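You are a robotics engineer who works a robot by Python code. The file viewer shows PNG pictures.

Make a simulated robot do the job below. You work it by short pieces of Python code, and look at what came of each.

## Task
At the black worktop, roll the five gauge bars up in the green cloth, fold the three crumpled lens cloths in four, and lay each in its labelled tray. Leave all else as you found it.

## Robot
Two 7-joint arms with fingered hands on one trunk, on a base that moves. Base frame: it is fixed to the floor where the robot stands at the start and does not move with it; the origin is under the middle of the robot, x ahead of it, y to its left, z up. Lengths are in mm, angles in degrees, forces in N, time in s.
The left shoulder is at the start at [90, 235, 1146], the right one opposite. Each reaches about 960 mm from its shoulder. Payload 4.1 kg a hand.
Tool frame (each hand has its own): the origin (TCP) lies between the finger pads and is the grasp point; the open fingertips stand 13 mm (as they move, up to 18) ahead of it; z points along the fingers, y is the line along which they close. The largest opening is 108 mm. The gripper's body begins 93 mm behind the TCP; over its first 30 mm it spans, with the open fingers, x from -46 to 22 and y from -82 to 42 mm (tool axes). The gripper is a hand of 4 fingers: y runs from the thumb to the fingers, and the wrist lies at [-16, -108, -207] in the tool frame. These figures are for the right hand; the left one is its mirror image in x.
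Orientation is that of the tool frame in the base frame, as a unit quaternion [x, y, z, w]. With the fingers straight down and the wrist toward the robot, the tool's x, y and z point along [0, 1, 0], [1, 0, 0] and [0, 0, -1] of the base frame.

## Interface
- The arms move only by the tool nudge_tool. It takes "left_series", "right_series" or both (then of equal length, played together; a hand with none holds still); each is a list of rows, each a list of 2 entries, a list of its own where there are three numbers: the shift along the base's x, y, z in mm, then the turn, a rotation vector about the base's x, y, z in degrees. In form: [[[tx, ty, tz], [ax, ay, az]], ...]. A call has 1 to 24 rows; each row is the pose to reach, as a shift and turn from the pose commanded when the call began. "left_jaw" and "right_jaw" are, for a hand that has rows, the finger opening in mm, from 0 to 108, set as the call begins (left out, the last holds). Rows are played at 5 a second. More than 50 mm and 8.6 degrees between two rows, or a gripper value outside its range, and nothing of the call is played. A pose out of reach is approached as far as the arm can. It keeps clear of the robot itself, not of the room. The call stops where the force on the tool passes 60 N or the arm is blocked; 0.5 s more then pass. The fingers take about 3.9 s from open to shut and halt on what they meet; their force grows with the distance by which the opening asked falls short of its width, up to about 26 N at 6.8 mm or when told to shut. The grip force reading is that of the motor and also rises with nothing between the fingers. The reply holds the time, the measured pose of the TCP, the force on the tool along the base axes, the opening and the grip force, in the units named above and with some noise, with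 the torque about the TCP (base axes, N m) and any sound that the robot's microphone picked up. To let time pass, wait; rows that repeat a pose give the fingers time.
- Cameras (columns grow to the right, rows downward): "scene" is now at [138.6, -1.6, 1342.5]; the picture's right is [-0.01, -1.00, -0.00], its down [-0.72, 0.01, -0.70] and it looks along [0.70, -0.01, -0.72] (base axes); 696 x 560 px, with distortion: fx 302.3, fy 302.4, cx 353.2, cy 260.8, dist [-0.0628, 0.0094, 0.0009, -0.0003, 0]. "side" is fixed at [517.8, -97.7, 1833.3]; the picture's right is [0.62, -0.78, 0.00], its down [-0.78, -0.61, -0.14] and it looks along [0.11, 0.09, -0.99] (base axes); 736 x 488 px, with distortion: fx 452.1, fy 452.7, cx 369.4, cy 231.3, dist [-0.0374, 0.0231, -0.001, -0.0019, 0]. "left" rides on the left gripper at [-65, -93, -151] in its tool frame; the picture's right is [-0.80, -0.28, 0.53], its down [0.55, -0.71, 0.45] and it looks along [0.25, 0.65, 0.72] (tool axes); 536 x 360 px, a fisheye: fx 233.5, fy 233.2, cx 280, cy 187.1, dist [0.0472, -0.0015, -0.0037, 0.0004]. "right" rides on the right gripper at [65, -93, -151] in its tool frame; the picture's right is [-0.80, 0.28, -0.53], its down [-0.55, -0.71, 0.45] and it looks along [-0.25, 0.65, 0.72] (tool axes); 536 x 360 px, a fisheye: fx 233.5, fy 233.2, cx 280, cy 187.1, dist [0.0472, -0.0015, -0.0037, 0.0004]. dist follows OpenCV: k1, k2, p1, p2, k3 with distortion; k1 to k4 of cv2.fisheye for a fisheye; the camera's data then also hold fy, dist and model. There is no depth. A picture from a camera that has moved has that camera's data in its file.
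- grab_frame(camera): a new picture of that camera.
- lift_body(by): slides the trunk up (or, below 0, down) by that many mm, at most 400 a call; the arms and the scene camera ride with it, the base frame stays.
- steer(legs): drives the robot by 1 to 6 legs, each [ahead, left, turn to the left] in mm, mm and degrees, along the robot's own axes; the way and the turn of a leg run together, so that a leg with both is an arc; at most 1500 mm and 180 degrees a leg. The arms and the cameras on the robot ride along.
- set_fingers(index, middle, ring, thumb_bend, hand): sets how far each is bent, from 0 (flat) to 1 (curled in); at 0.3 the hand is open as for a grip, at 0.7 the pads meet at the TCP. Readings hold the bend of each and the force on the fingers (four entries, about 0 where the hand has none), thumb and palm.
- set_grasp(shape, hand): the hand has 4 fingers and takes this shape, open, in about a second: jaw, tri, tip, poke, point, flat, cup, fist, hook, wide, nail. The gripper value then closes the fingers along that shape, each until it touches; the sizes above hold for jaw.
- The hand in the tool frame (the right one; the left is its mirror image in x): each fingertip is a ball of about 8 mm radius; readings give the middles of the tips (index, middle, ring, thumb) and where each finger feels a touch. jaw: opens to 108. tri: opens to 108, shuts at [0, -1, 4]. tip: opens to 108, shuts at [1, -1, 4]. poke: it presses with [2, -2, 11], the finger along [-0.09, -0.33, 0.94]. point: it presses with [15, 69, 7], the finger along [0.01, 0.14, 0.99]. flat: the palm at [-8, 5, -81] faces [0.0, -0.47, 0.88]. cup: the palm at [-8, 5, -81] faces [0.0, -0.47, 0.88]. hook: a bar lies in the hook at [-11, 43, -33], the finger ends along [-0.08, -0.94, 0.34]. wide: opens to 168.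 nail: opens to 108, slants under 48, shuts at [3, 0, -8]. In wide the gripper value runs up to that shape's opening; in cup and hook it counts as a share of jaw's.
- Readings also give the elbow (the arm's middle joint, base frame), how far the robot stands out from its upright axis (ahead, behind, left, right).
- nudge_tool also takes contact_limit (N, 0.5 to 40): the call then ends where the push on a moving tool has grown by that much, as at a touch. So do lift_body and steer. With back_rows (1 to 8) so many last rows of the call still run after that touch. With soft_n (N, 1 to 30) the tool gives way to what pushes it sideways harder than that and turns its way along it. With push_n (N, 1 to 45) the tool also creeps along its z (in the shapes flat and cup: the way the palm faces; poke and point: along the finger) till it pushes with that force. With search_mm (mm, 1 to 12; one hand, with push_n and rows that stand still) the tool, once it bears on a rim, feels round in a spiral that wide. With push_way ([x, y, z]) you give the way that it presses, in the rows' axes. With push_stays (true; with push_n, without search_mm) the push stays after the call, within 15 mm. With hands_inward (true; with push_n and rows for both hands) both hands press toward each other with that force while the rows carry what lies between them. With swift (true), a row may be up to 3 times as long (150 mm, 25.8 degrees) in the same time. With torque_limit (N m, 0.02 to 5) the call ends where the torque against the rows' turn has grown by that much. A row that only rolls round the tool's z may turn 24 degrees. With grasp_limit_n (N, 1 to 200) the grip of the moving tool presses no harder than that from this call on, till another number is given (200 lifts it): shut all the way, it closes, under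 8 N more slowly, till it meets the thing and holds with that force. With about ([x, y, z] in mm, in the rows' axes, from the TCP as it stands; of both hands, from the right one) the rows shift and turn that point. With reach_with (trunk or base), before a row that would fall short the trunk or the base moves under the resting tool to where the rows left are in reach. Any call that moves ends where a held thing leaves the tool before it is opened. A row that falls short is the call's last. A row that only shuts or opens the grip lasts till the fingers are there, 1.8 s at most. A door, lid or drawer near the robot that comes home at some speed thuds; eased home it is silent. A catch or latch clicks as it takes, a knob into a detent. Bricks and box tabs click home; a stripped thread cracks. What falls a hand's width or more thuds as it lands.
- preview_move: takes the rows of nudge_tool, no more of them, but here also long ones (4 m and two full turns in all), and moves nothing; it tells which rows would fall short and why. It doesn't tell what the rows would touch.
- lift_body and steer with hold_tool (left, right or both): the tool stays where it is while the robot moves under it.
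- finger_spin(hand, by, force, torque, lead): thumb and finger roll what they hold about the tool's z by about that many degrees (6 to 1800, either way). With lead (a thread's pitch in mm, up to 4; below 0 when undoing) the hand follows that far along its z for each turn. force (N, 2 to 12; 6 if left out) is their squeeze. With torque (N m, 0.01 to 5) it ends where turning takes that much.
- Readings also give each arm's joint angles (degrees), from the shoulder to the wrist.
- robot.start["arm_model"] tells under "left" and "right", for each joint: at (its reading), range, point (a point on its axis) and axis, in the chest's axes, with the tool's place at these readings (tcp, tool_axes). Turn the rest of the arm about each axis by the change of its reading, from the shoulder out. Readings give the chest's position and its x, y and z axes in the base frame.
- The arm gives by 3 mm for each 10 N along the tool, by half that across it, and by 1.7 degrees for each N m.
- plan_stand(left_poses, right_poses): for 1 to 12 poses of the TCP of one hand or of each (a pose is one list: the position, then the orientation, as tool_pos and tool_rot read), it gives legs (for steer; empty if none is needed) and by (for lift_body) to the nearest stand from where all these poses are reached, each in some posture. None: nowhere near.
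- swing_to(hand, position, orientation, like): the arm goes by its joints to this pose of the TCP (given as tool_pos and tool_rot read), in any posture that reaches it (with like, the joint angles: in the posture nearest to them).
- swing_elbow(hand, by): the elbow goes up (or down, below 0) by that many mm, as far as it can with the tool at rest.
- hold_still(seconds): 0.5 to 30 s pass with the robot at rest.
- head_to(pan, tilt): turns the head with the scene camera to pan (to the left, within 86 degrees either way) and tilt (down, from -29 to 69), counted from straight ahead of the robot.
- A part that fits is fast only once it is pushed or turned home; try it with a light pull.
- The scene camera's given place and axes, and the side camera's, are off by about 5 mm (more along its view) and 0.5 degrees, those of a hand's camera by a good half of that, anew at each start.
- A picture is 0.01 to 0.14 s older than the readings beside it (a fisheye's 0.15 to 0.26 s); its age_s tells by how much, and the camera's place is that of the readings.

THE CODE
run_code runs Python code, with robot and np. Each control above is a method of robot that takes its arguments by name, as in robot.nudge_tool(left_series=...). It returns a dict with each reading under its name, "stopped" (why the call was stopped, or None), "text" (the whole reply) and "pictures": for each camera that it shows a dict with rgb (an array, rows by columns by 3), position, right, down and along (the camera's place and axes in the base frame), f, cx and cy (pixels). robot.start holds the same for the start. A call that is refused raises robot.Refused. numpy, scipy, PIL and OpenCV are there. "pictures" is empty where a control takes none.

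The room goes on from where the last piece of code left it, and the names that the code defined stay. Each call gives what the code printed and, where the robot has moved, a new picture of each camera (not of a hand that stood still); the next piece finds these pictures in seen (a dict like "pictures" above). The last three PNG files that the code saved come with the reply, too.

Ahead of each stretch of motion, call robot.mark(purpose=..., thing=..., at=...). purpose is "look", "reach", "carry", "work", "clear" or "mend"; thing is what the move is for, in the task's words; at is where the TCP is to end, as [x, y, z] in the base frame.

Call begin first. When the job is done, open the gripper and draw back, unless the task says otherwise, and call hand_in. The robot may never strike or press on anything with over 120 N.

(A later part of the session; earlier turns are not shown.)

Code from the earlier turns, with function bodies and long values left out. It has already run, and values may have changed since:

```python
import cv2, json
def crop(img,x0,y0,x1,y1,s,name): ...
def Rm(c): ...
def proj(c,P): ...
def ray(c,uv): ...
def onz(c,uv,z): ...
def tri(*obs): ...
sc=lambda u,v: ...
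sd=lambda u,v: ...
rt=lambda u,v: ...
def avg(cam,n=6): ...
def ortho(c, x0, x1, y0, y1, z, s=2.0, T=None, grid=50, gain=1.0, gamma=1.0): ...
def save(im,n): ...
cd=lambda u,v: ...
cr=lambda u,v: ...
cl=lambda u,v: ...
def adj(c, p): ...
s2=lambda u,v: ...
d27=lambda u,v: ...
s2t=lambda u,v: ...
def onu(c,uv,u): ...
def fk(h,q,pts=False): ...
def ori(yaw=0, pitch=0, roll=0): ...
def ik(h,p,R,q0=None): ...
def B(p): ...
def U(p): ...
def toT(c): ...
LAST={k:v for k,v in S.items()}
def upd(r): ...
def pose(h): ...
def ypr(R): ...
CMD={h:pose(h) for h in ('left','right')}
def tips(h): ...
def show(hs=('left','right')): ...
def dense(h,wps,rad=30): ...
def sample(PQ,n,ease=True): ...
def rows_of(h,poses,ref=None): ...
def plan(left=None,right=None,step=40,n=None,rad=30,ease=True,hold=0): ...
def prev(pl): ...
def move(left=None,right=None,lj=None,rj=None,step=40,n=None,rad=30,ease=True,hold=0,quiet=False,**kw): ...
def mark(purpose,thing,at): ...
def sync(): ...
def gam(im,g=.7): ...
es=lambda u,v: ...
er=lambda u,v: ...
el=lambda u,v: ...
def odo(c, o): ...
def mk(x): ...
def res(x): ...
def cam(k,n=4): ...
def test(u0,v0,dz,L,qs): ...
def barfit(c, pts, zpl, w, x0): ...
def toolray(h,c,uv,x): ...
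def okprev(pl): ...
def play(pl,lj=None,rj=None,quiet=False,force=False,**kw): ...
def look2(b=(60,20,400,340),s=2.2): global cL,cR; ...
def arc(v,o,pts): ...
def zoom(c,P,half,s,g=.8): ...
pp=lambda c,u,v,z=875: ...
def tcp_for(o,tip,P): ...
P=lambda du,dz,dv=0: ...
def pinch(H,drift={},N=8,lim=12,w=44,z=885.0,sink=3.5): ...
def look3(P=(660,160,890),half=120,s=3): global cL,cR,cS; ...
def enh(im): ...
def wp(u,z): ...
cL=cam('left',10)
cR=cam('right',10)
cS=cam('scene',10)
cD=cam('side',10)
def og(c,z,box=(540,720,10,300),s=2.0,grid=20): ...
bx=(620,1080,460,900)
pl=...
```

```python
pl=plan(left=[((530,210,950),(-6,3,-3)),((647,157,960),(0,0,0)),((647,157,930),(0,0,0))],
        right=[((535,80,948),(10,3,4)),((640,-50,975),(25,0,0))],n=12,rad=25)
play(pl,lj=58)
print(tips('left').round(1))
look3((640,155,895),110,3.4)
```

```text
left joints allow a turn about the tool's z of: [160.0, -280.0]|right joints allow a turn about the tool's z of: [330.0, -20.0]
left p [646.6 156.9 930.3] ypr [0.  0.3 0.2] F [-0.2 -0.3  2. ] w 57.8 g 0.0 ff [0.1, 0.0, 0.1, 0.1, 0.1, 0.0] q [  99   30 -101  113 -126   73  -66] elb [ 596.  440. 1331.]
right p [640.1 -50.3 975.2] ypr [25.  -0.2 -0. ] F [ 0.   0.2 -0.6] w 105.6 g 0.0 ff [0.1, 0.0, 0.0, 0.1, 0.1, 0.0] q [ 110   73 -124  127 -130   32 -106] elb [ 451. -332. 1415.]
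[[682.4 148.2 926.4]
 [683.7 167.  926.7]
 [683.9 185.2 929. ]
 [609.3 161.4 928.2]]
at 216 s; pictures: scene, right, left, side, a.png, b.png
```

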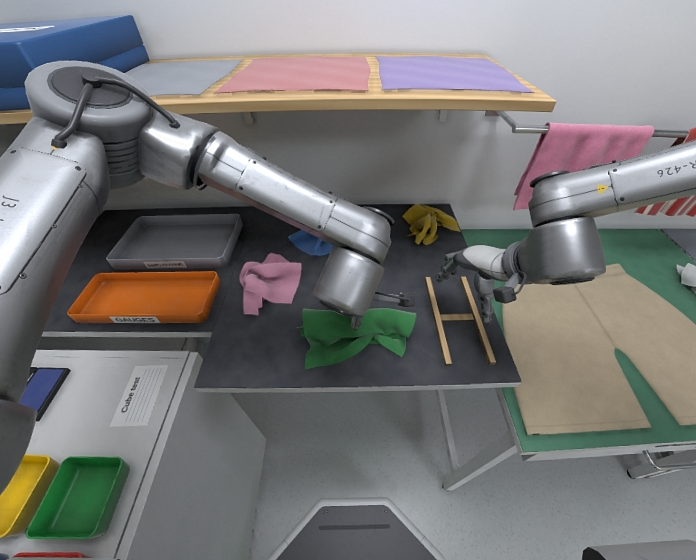

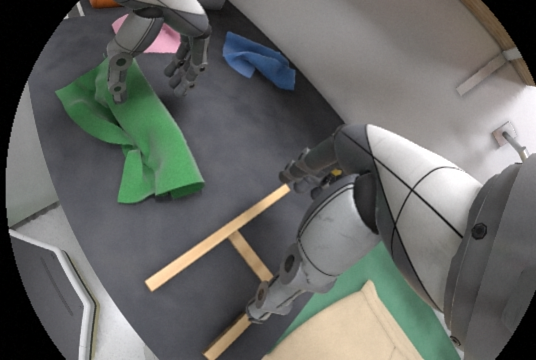

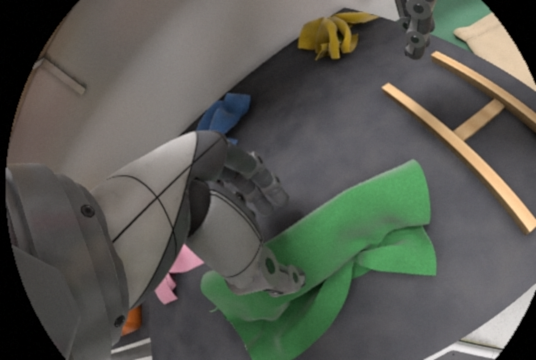

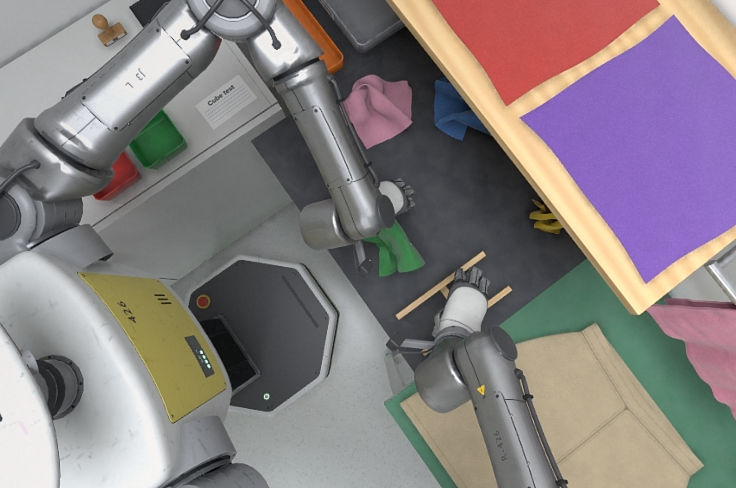

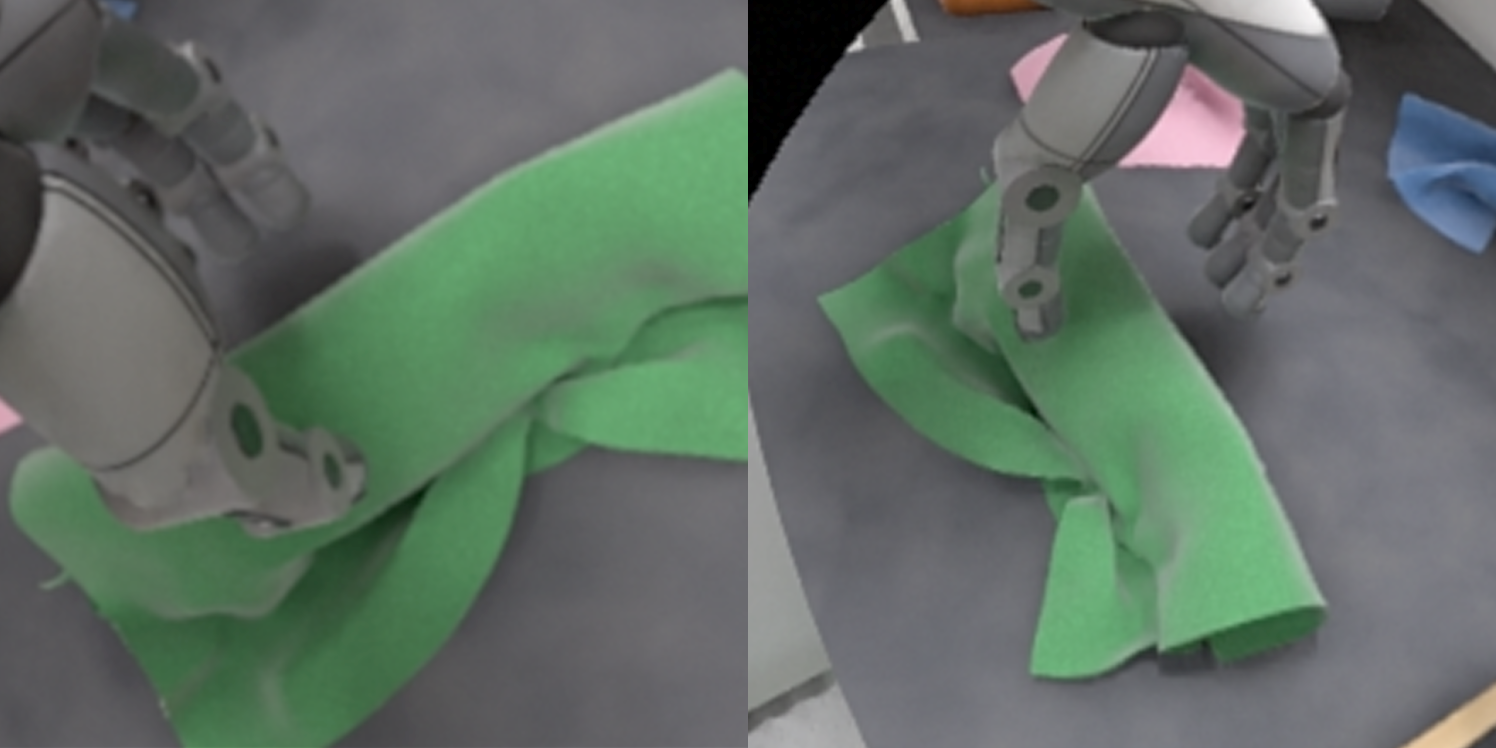

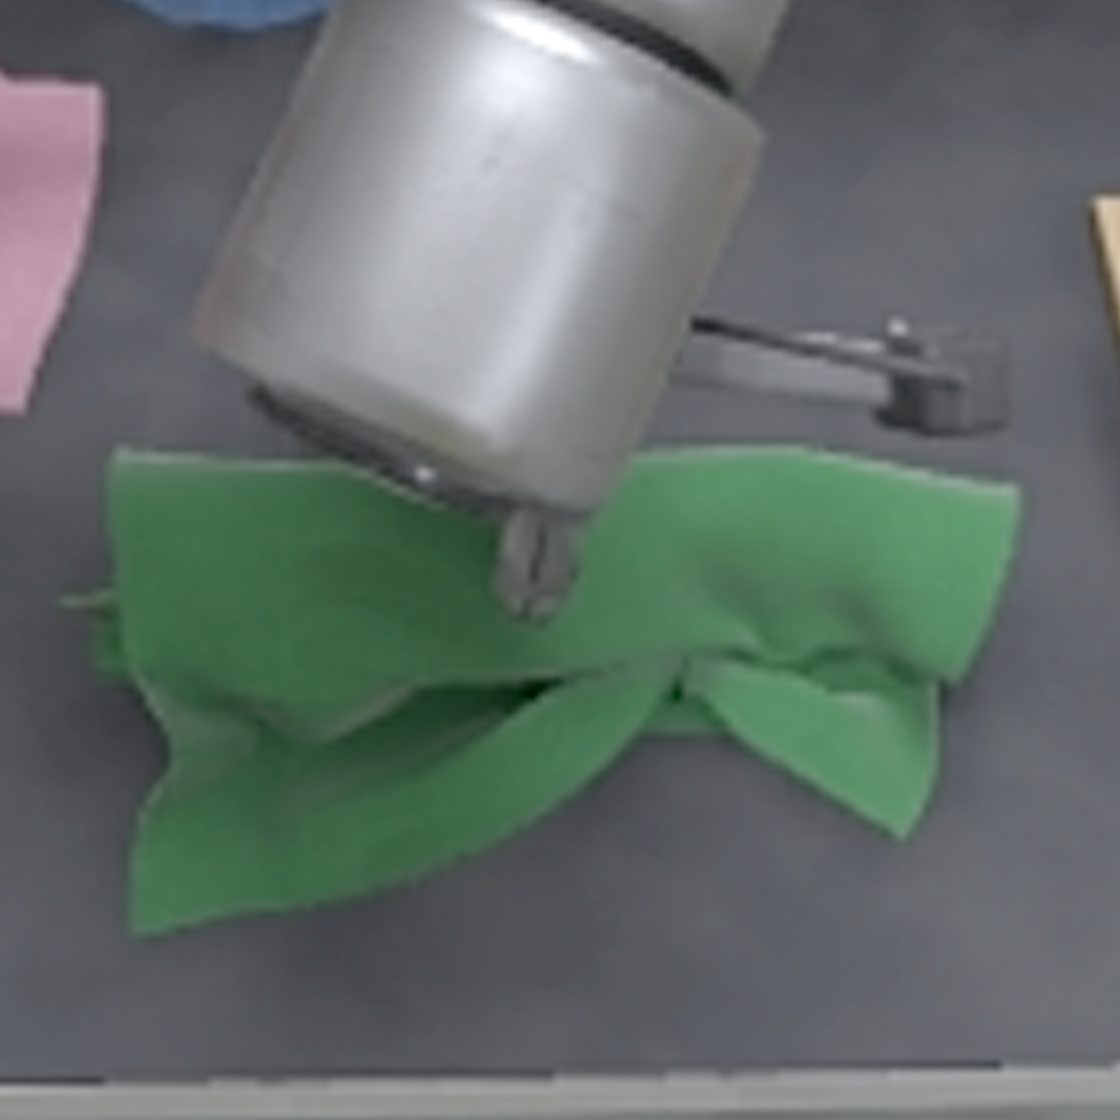

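```python
cL=cam('left',10);cR=cam('right',10);cS=cam('scene',10);cD=cam('side',10)
def crp(c,x0,y0,x1,y1,s,g=.7):
    im=cv2.resize(c['rgb'][y0:y1,x0:x1],None,fx=s,fy=s,interpolation=cv2.INTER_CUBIC); im=gam(im,g).copy()
    for x in range((x0//10+1)*10,x1,10):
        X=int((x-x0+.5)*s); cv2.line(im,(X,0),(X,6),(255,255,0),1)
        if x%20==0: cv2.putText(im,str(x),(X-12,18),0,.42,(255,255,0),1)
    for y in range((y0//10+1)*10,y1,10):
        Y=int((y-y0+.5)*s); cv2.line(im,(0,Y),(6,Y),(255,255,0),1)
        if y%20==0: cv2.putText(im,str(y),(8,Y+4),0,.42,(255,255,0),1)
    return im
save(crp(cR,50,50,220,220,7),'a.png')
save(crp(cL,190,150,450,360,5),'b.png')
print(np.round(cR['position']),np.round(cL['position']))
A,e=tri((cR,(204,184)),(cL,(415,160)),(cS,(416.5,313))); print('A',A.round(1),e.round(1))
Bp,e=tri((cR,(155,198)),(cL,(430,224)),(cS,(408,337))); print('B',Bp.round(1),e.round(1))
D,e=tri((cR,(118,203)),(cL,(437,275)),(cS,(402.5,357))); print('D',D.round(1),e.round(1))
print('C',onz(cR,(173,200),874))
```

```text
[ 527.  -31. 1125.] [ 551.   90. 1085.]
A [648.5  31.7 910. ] [0.2 1.1 1.2]
B [603.1  51.4 886.9] [2.  0.6 2.5]
D [565.4  67.8 877.4] [0.4 0.6 0.5]
C [622.5  42.4 874. ]
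at 216 s; pictures: a.png, b.png
```

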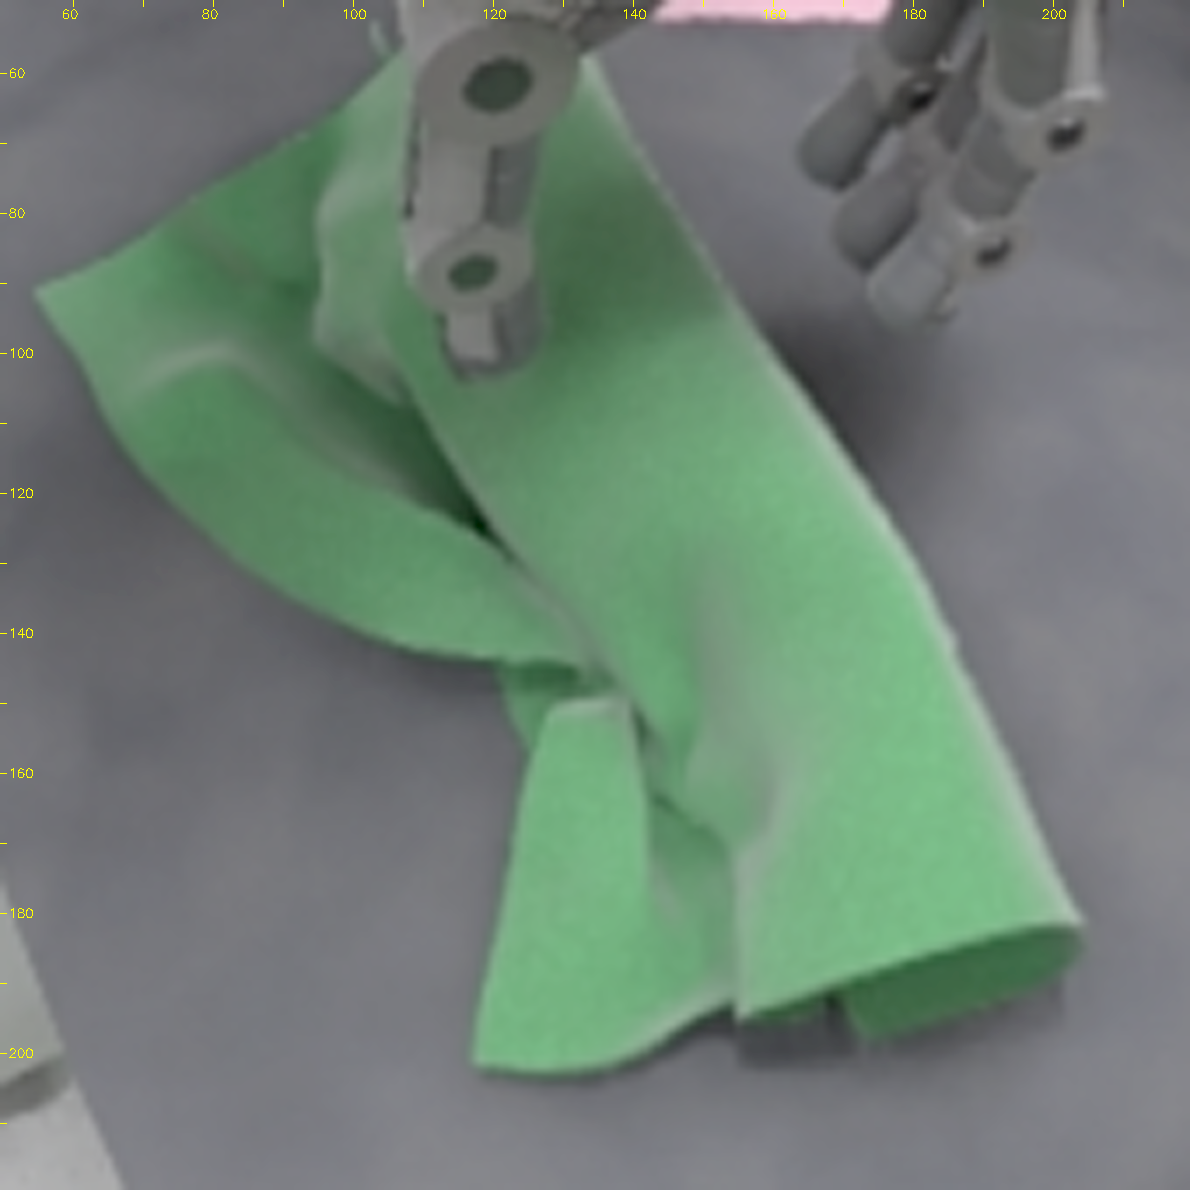

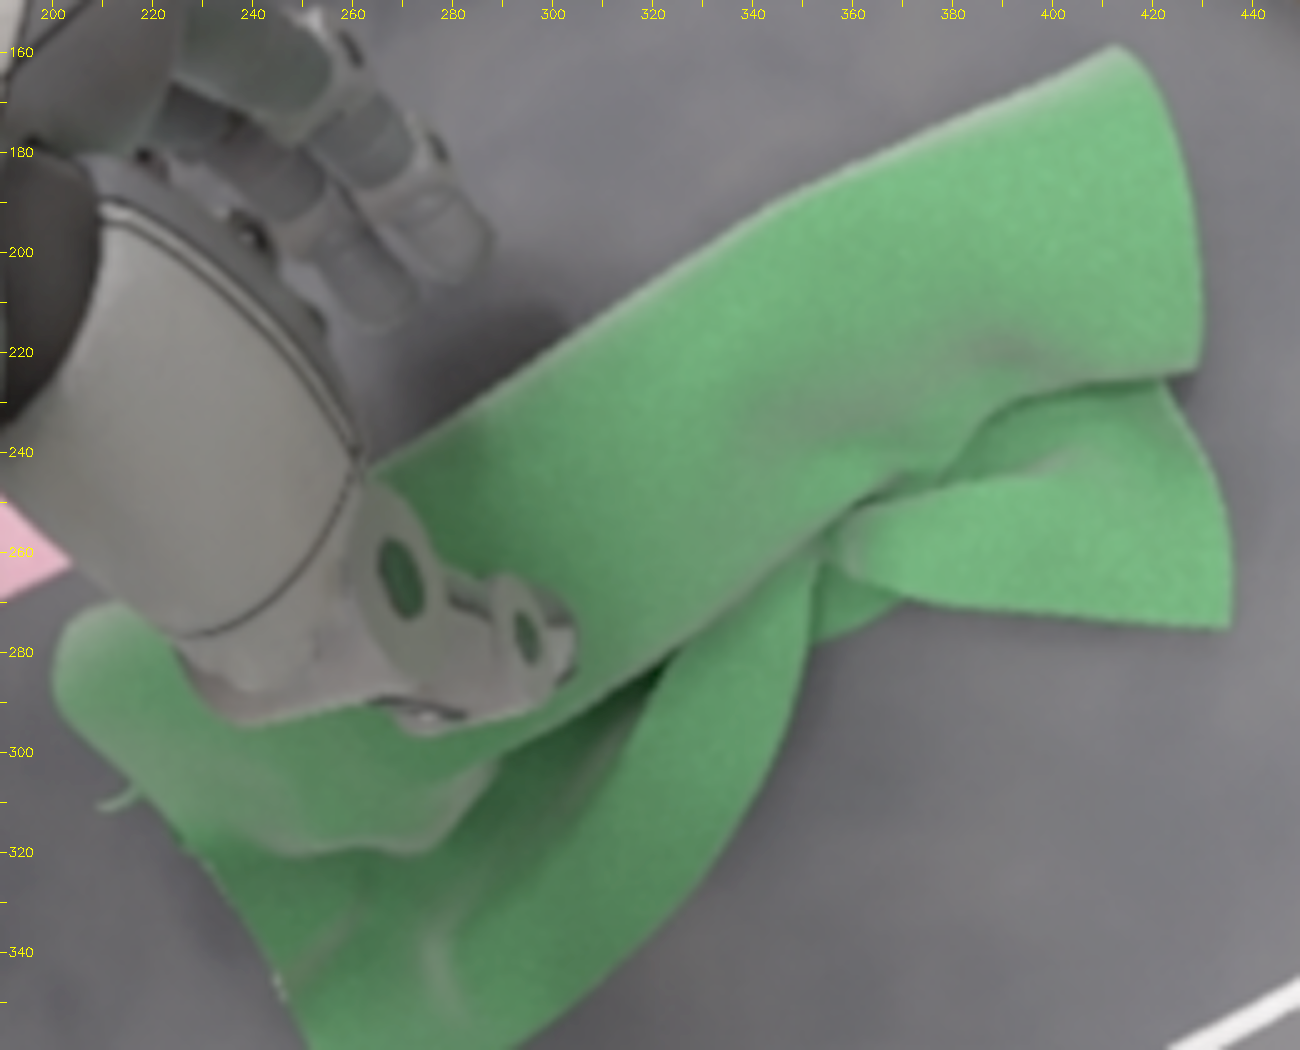

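```python
move(left=[((642,157,912),(0,7,0)),((639,157,894.5),(0,12,0))],n=5,rad=8)
print(tips('left').round(1))
mark('work','green cloth roll',(639,157,895))
r=play({'left':[CMD['left']]*9},lj=0)
print(tips('left').round(1)); print(LAST.get('left_finger_touch'), [k for k in LAST if k.startswith('left')])
look3((635,155,895),110,3.4)
```

```text
left joints allow a turn about the tool's z of: [50.0, -320.0]
left p [639.4 156.9 894.7] ypr [-0.  12.3 -0.1] F [-0.7  3.2  3.5] w 57.8 g 0.0 ff [0.0, 0.0, 0.0, 0.0, 0.0, 0.0] q [  95   31 -101  105 -116   65  -77] elb [ 599.  453. 1302.]
[[673.6 148.2 883.5]
 [674.9 167.  883.4]
 [675.6 185.2 885.5]
 [602.5 161.4 900.4]]
left joints allow a turn about the tool's z of: [50.0, -320.0]
left p [639.2 156.9 895. ] ypr [ 0.1 12.1 -0.1] F [-0.6  2.7  4.9] w 12.7 g 25.6 ff [0.0, 0.1, 0.7, 0.1, 0.8, 0.1] q [  95   31 -101  105 -116   65  -77] elb [ 599.  453. 1302.]
[[651.8 155.  887.3]
 [650.2 166.4 887.5]
 [648.2 185.  891.9]
 [613.4 159.1 896.7]]
None ['left_tool_pos', 'left_tool_rot', 'left_contact_force', 'left_torque', 'left_grip_width', 'left_gripper_force', 'left_shape', 'left_bend', 'left_finger forces', 'left_fingertips', 'left_joint angles', 'left_elbow', "left joints allow a turn about the tool's z of", 'left_mean force', 'left hand out of reach, approached as far as the arm can', 'left_touch']
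at 221 s; pictures: scene, left, side, a.png, b.png
```

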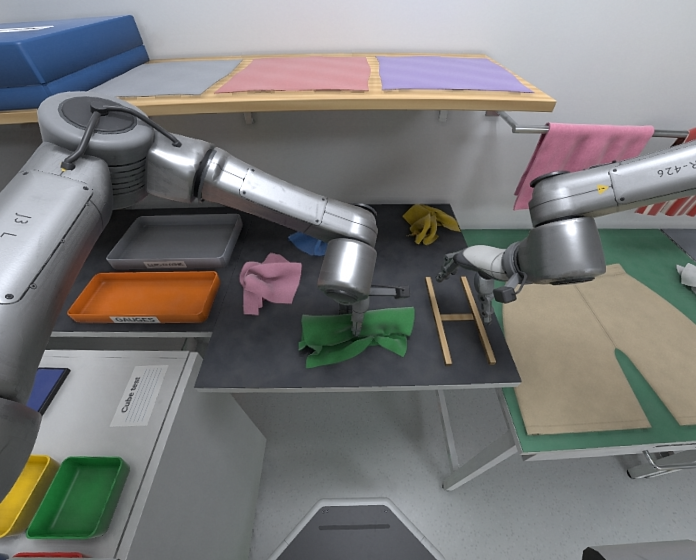

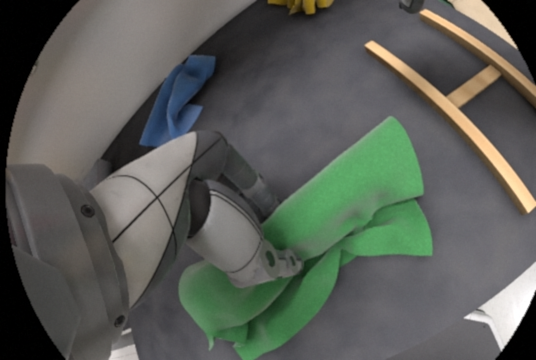

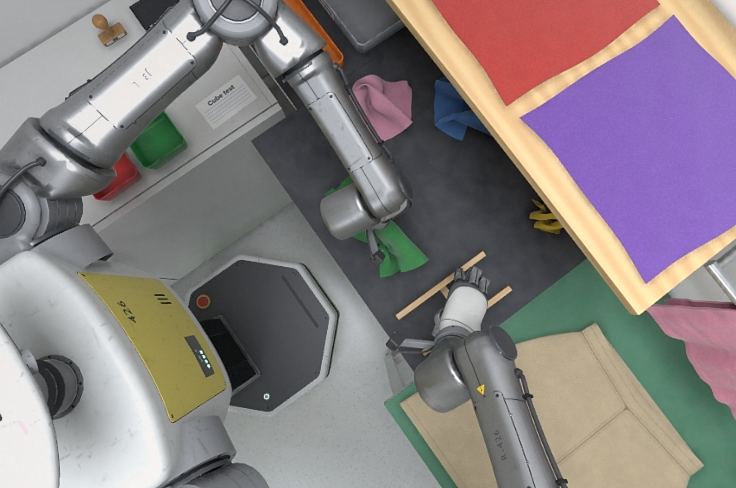

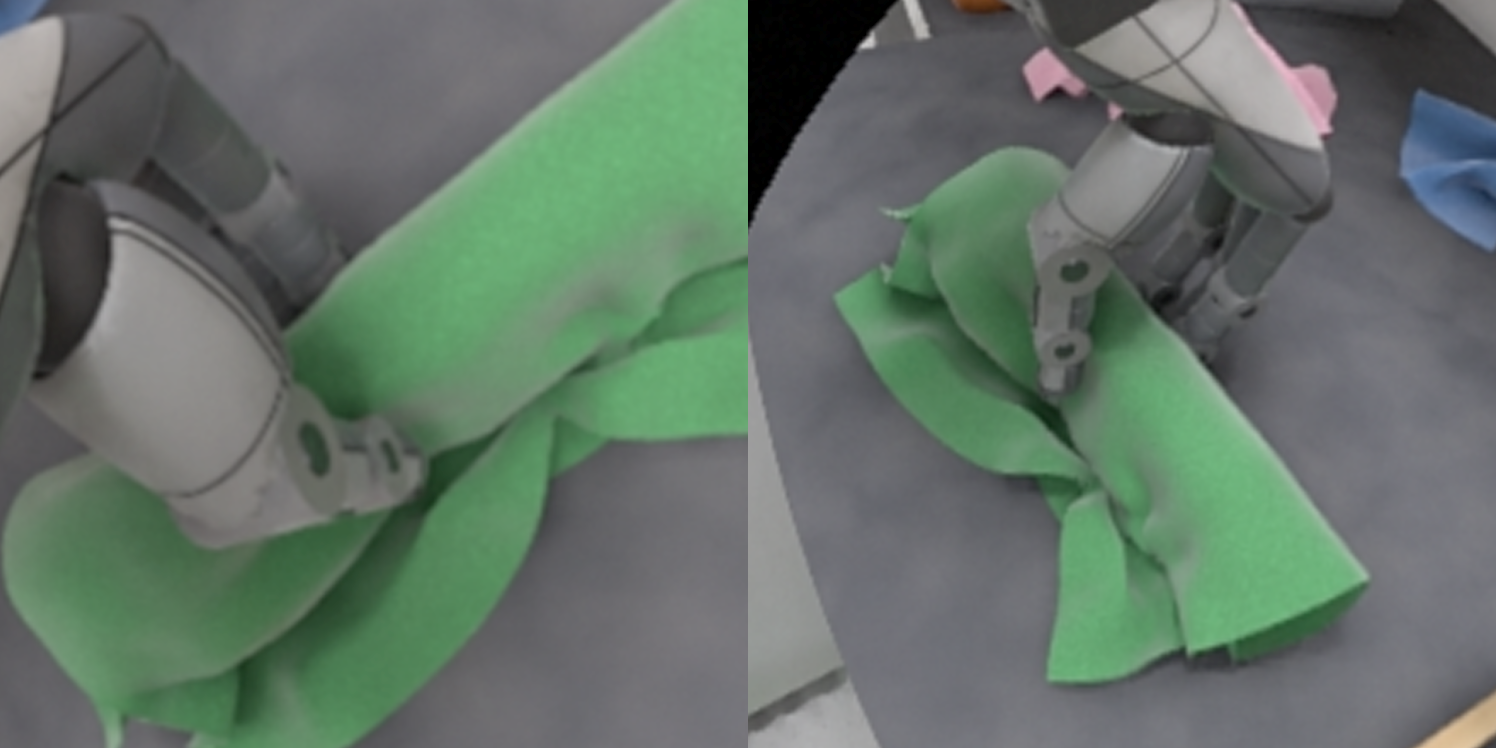

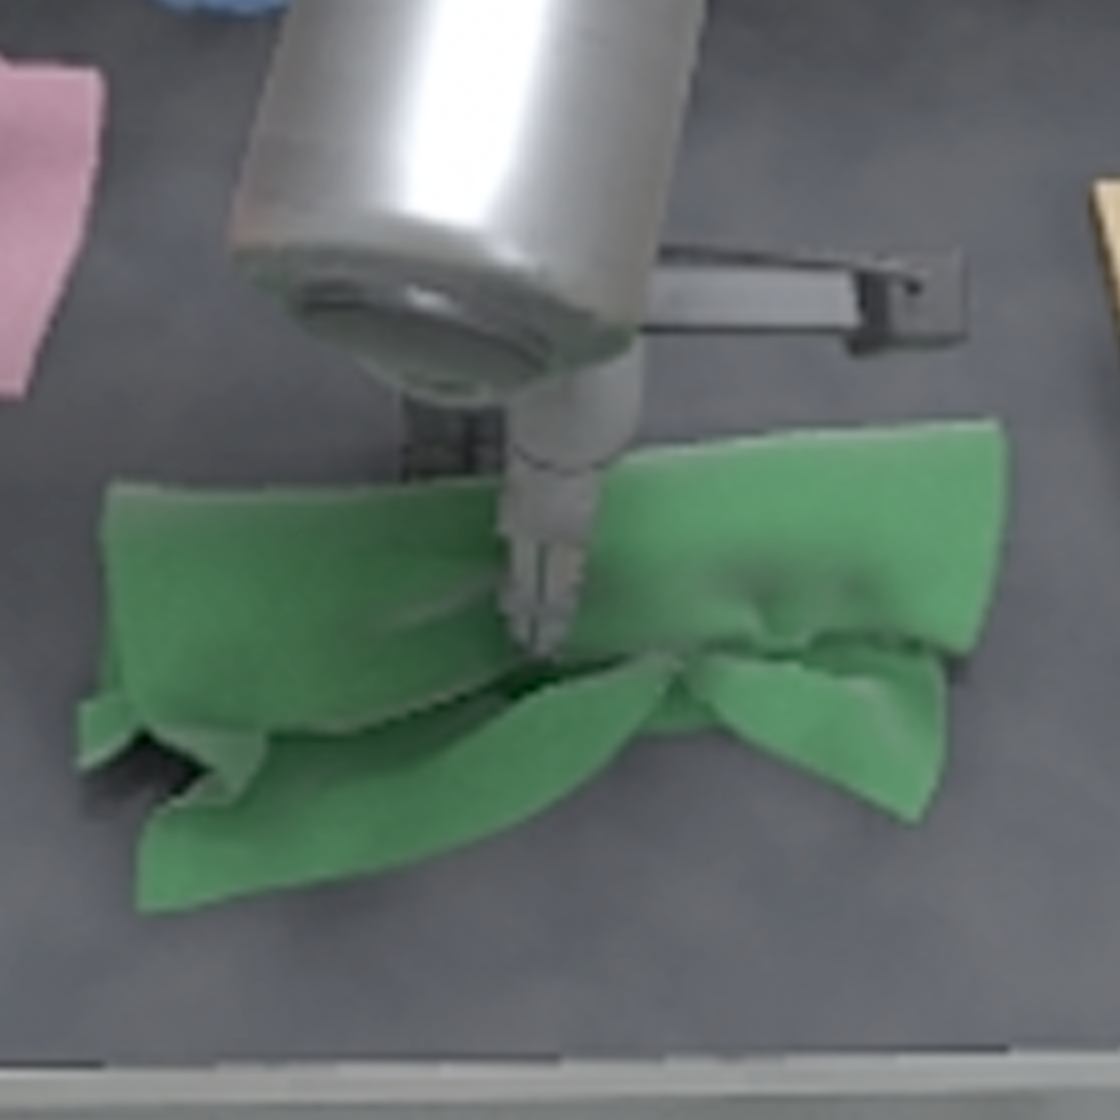

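```python
mark('work','green cloth roll',(639,157,1000))
F0=np.array(LAST['left_contact_force'])
r=move(left=[((639,157,917),(0,12,0))],n=5,hold=2)
print(F0,LAST['left_contact_force'],LAST['left_torque'],LAST.get('left_mean force'))
print(tips('left').round(1))
look3((635,155,905),110,3.4)
```

```text
left joints allow a turn about the tool's z of: [50.0, -320.0]
left p [639.3 157.  916.5] ypr [ 0.1 12.1 -0.2] F [-1.   2.3 -3.2] w 12.0 g 25.8 ff [0.0, 0.0, 0.7, 0.0, 0.8, 0.0] q [  97   32 -100  106 -114   66  -78] elb [ 596.  458. 1317.]
[0.2 2.8 4.9] [-0.3, 2.5, -3.2] [-0.41, -0.16, -0.15] [-0.24, 2.39, -3.26]
[[651.9 155.1 908.8]
 [650.2 166.5 909. ]
 [648.3 185.1 913.3]
 [613.9 158.9 917.5]]
at 223 s; pictures: scene, left, side, a.png, b.png
```

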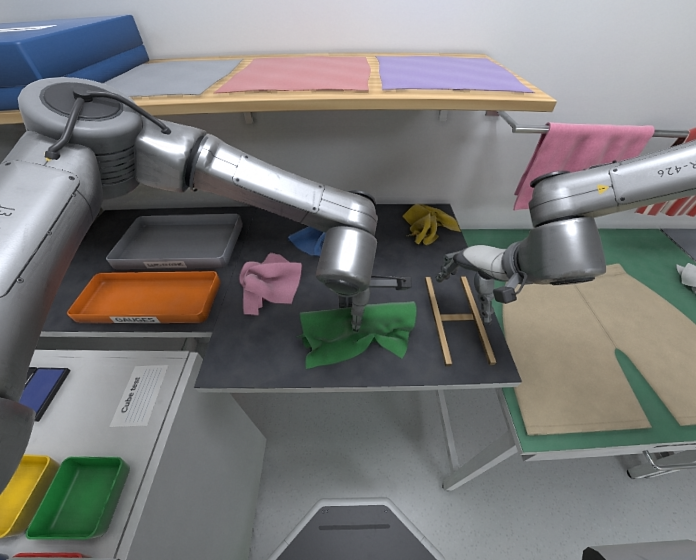

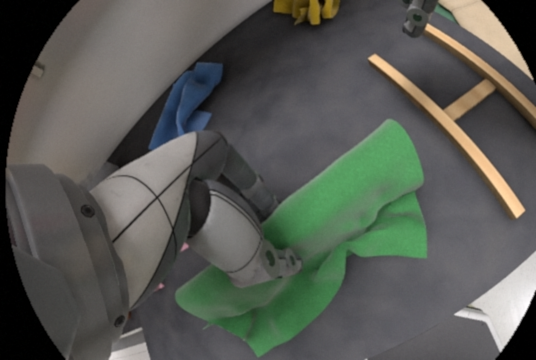

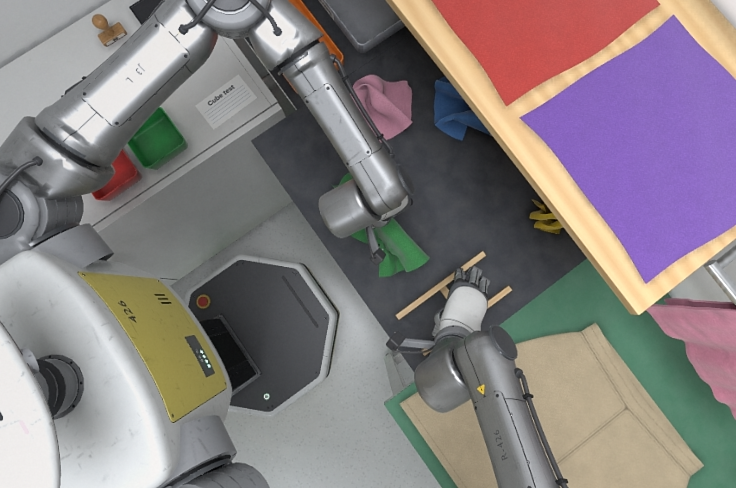

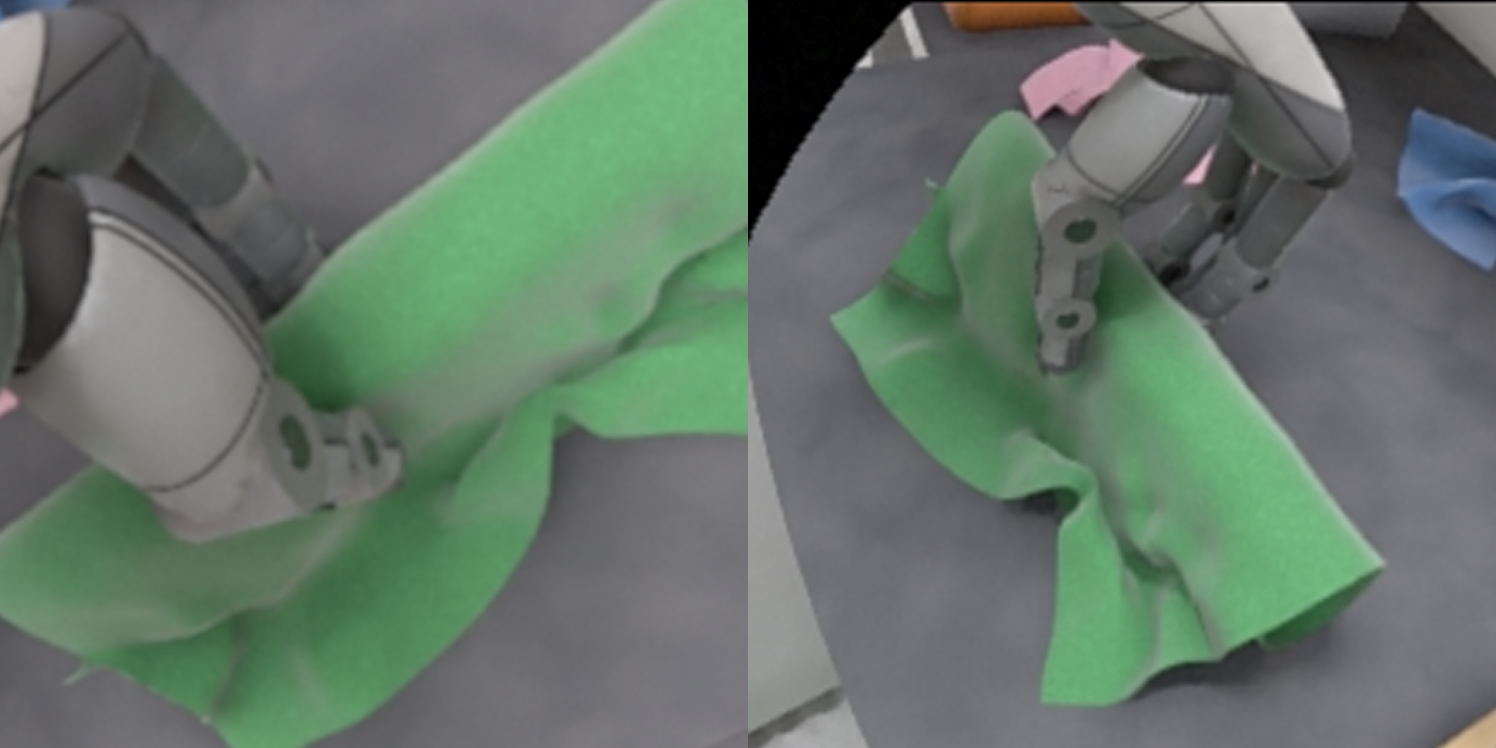

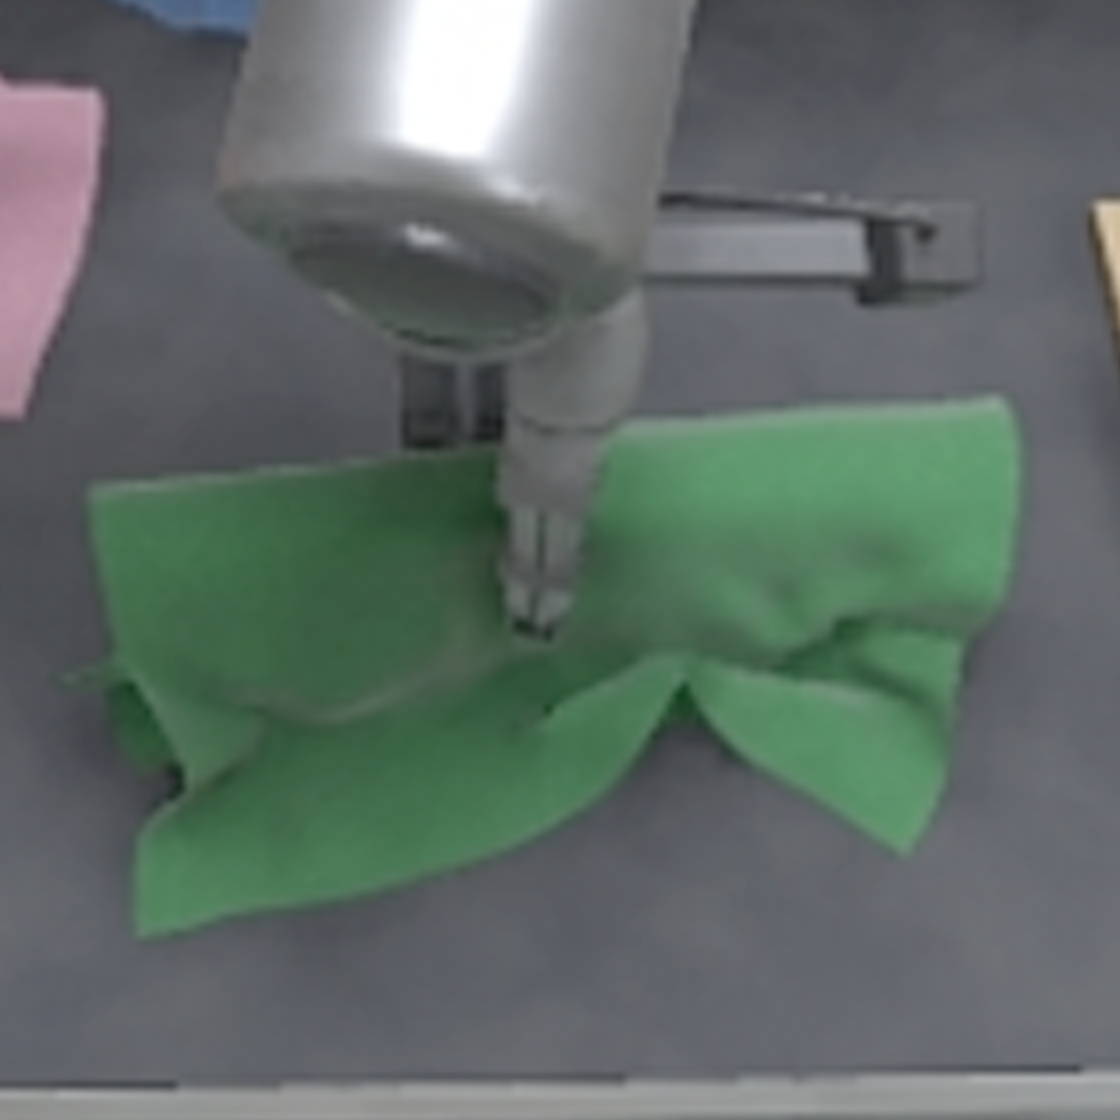

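```python
cL=cam('left',10);cR=cam('right',10);cS=cam('scene',10);cD=cam('side',10)
save(crp(cR,50,30,230,220,6),'a.png')
save(crp(cL,160,100,450,360,4.5),'b.png')
save(np.hstack([crp(cS,290,290,430,380,6),crp(cD,330,190,440,280,6)]),'c.png')
print(LAST['left_touch'])
```

```text
[None, None, [27.2, 3.9, 2.4], [2.8, -17.7, 3.0]]
at 223 s; pictures: a.png, b.png, c.png
```

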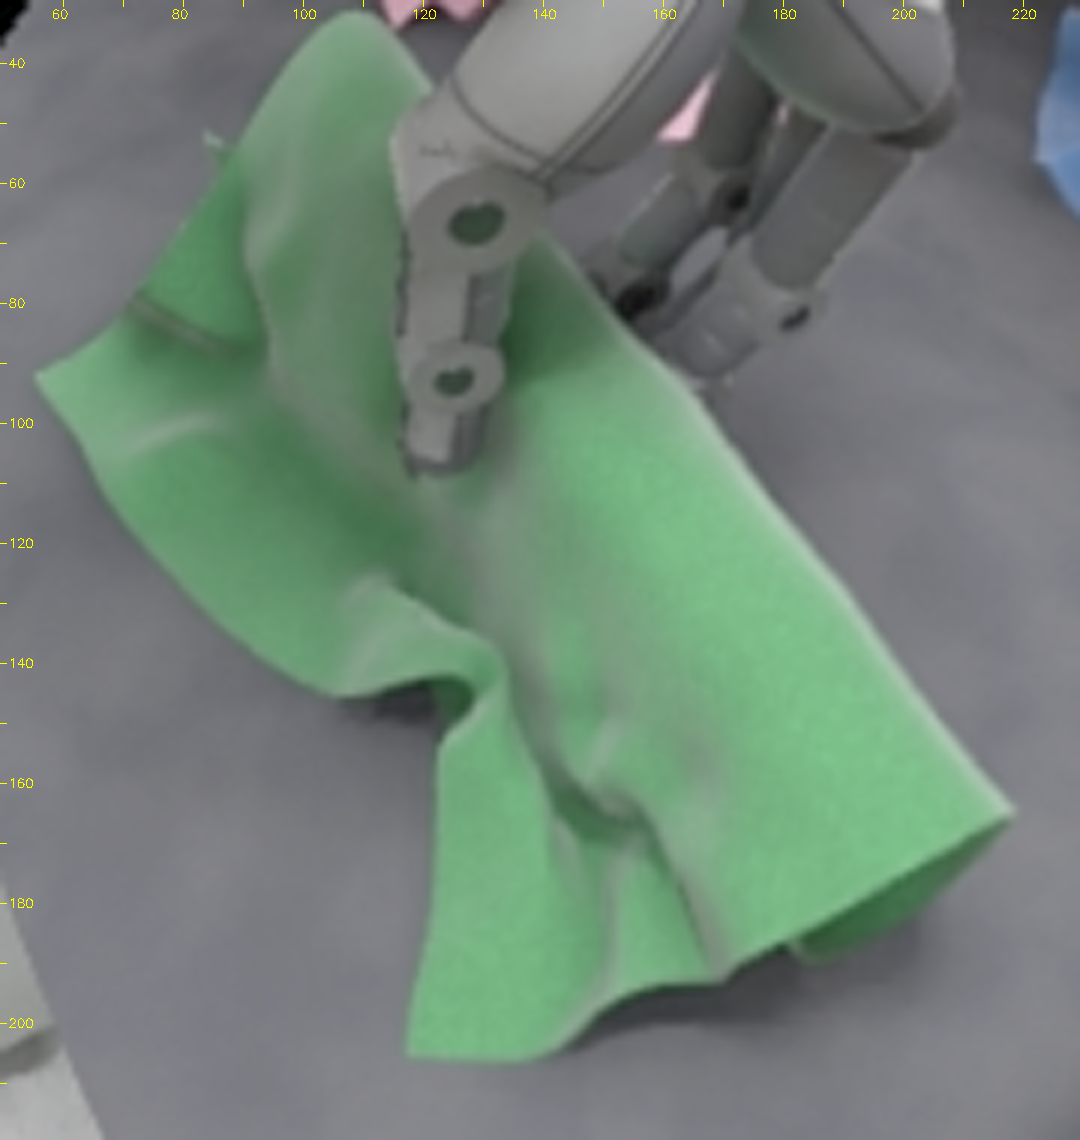

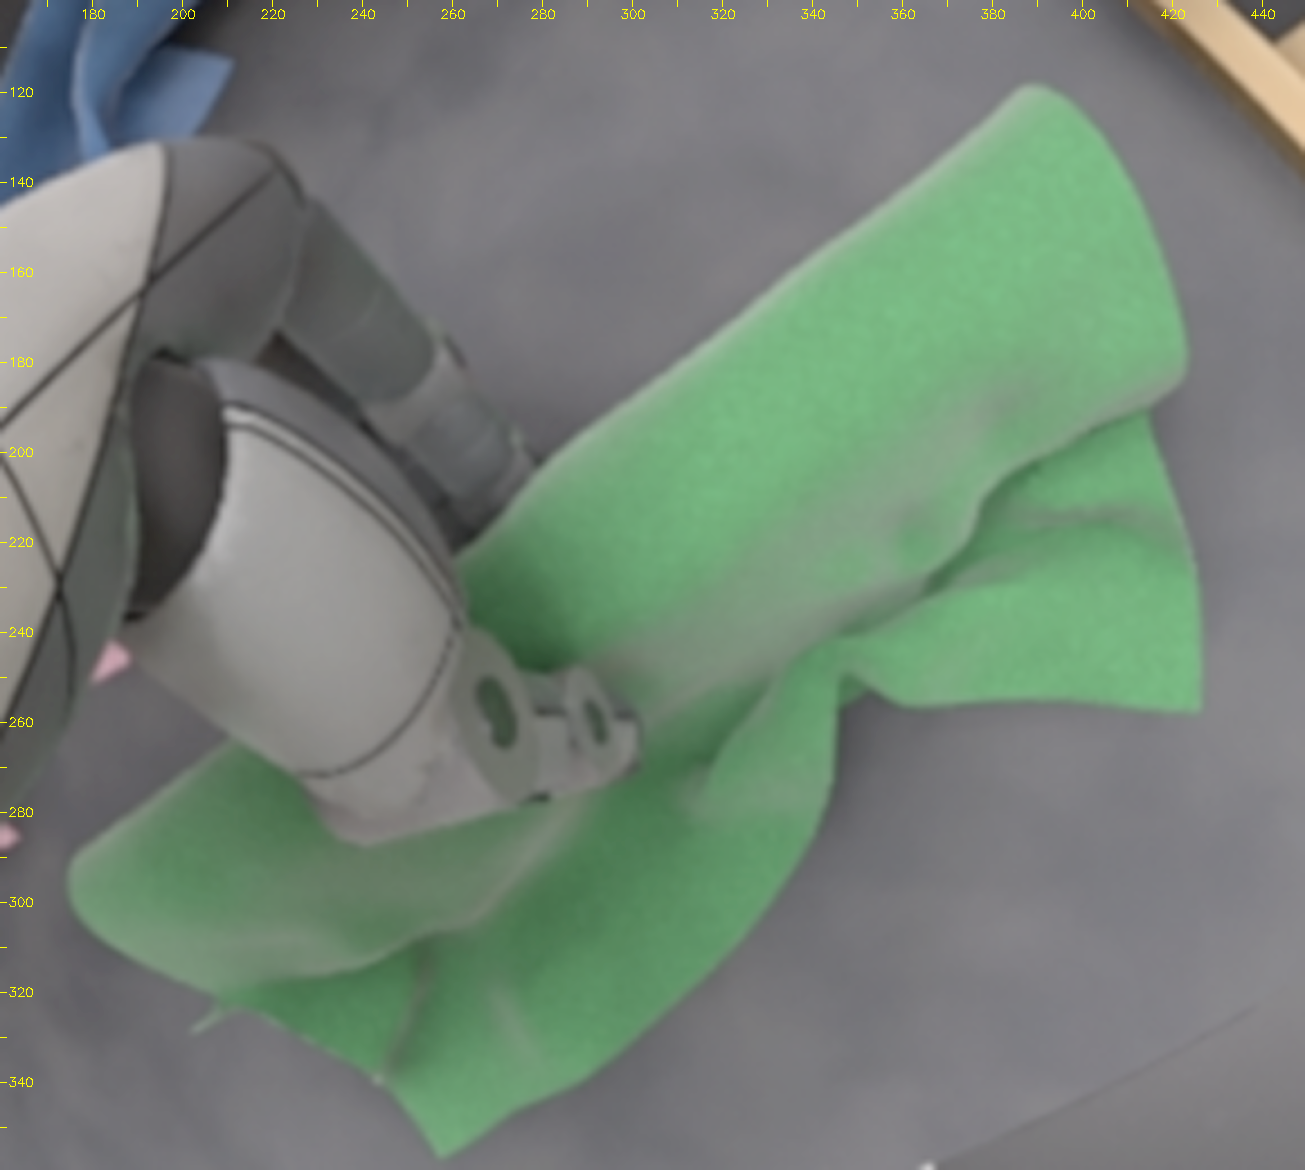

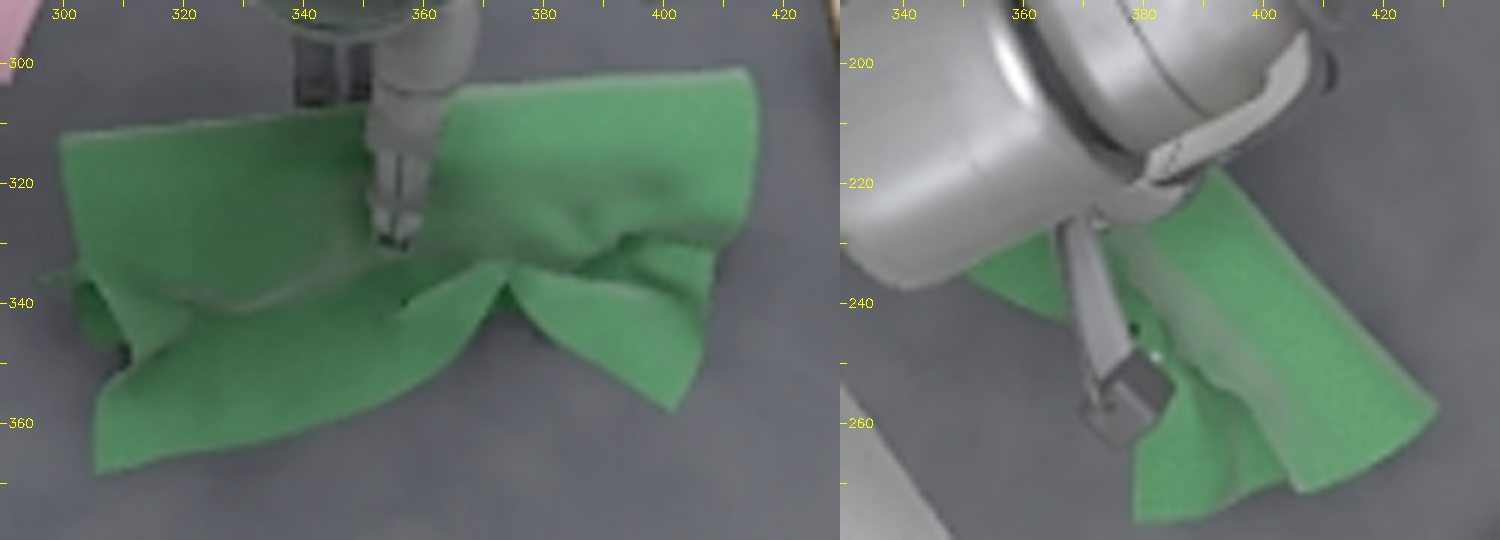

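```python
print('right apex',*[x.round(1) for x in tri((cR,(218,165)),(cL,(388,119)),(cS,(413.5,301)),(cD,(429,257)))])
print('left apex',*[x.round(1) for x in tri((cR,(109,32)),(cL,(175,293)),(cS,(299.5,312)))])
print('right pleat',*[x.round(1) for x in tri((cR,(170,192)),(cL,(423,183)),(cS,(413,328)),(cD,(406,271)))])
print('tail R',*[x.round(1) for x in tri((cR,(117,205)),(cL,(426,257)),(cS,(401.5,358)),(cD,(378.5,276)))])
print('tail L',*[x.round(1) for x in tri((cR,(55.5,92)),(cL,(258,356)),(cS,(305.5,368)))])
print('spike',*[x.round(1) for x in tri((cR,(84,52)),(cL,(202,329)),(cS,(296,336)))])
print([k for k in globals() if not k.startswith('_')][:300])
```

```text
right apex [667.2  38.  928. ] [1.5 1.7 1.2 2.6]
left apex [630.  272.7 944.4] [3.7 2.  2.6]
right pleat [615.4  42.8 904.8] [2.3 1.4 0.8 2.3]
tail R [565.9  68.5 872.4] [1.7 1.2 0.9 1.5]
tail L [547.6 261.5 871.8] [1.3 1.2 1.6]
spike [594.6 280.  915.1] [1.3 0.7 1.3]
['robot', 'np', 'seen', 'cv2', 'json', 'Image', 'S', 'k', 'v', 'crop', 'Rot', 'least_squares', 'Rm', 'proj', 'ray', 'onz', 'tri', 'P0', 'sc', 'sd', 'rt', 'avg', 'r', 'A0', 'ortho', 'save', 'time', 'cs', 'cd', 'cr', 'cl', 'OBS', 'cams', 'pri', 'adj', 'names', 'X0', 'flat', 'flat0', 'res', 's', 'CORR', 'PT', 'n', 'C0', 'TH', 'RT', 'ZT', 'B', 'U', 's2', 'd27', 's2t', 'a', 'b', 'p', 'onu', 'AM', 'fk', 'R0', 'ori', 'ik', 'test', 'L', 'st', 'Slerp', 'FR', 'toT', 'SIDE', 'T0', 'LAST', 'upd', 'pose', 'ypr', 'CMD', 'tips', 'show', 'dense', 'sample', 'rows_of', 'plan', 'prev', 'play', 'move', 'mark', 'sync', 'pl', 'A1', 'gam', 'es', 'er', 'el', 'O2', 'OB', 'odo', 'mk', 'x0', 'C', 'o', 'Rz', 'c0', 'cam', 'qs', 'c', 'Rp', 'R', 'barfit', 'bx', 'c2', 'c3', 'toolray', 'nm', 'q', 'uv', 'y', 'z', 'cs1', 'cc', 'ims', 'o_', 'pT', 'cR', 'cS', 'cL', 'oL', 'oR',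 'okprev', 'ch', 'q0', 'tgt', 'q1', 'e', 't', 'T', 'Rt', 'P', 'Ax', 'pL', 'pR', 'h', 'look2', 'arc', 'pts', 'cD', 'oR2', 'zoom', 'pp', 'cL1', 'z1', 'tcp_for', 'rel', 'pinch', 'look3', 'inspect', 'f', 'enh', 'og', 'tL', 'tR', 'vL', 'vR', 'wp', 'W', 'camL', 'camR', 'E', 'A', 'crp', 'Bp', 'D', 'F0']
at 223 s; pictures: none, as the robot has not moved
```

```python
r=move(left=[((639,157,945),(0,12,0))],n=6,hold=2)
print(LAST['left_contact_force'],LAST['left_torque'],LAST.get('left_mean force'),LAST['left_touch'])
print(tips('left').round(1))
look3((635,155,915),120,3.1)
```

```text
left joints allow a turn about the tool's z of: [60.0, -320.0]
left p [639.4 156.5 944.8] ypr [ 0.1 12.1 -0.2] F [-1.2  0.7 -4.3] w 12.0 g 26.3 ff [0.0, 0.0, 0.7, 0.0, 0.9, 0.1] q [ 100   34  -99  107 -110   66  -79] elb [ 592.  461. 1340.]
[-1.0, 1.0, -4.3] [-0.15, -0.23, -0.07] [-1.03, 1.03, -4.27] [None, None, [27.3, 3.2, 2.5], [3.1, -17.8, 3.1]]
[[652.  154.6 937.1]
 [650.4 166.  937.3]
 [648.4 184.6 941.6]
 [614.1 158.4 945.8]]
at 225 s; pictures: scene, left, side, a.png, b.png
```

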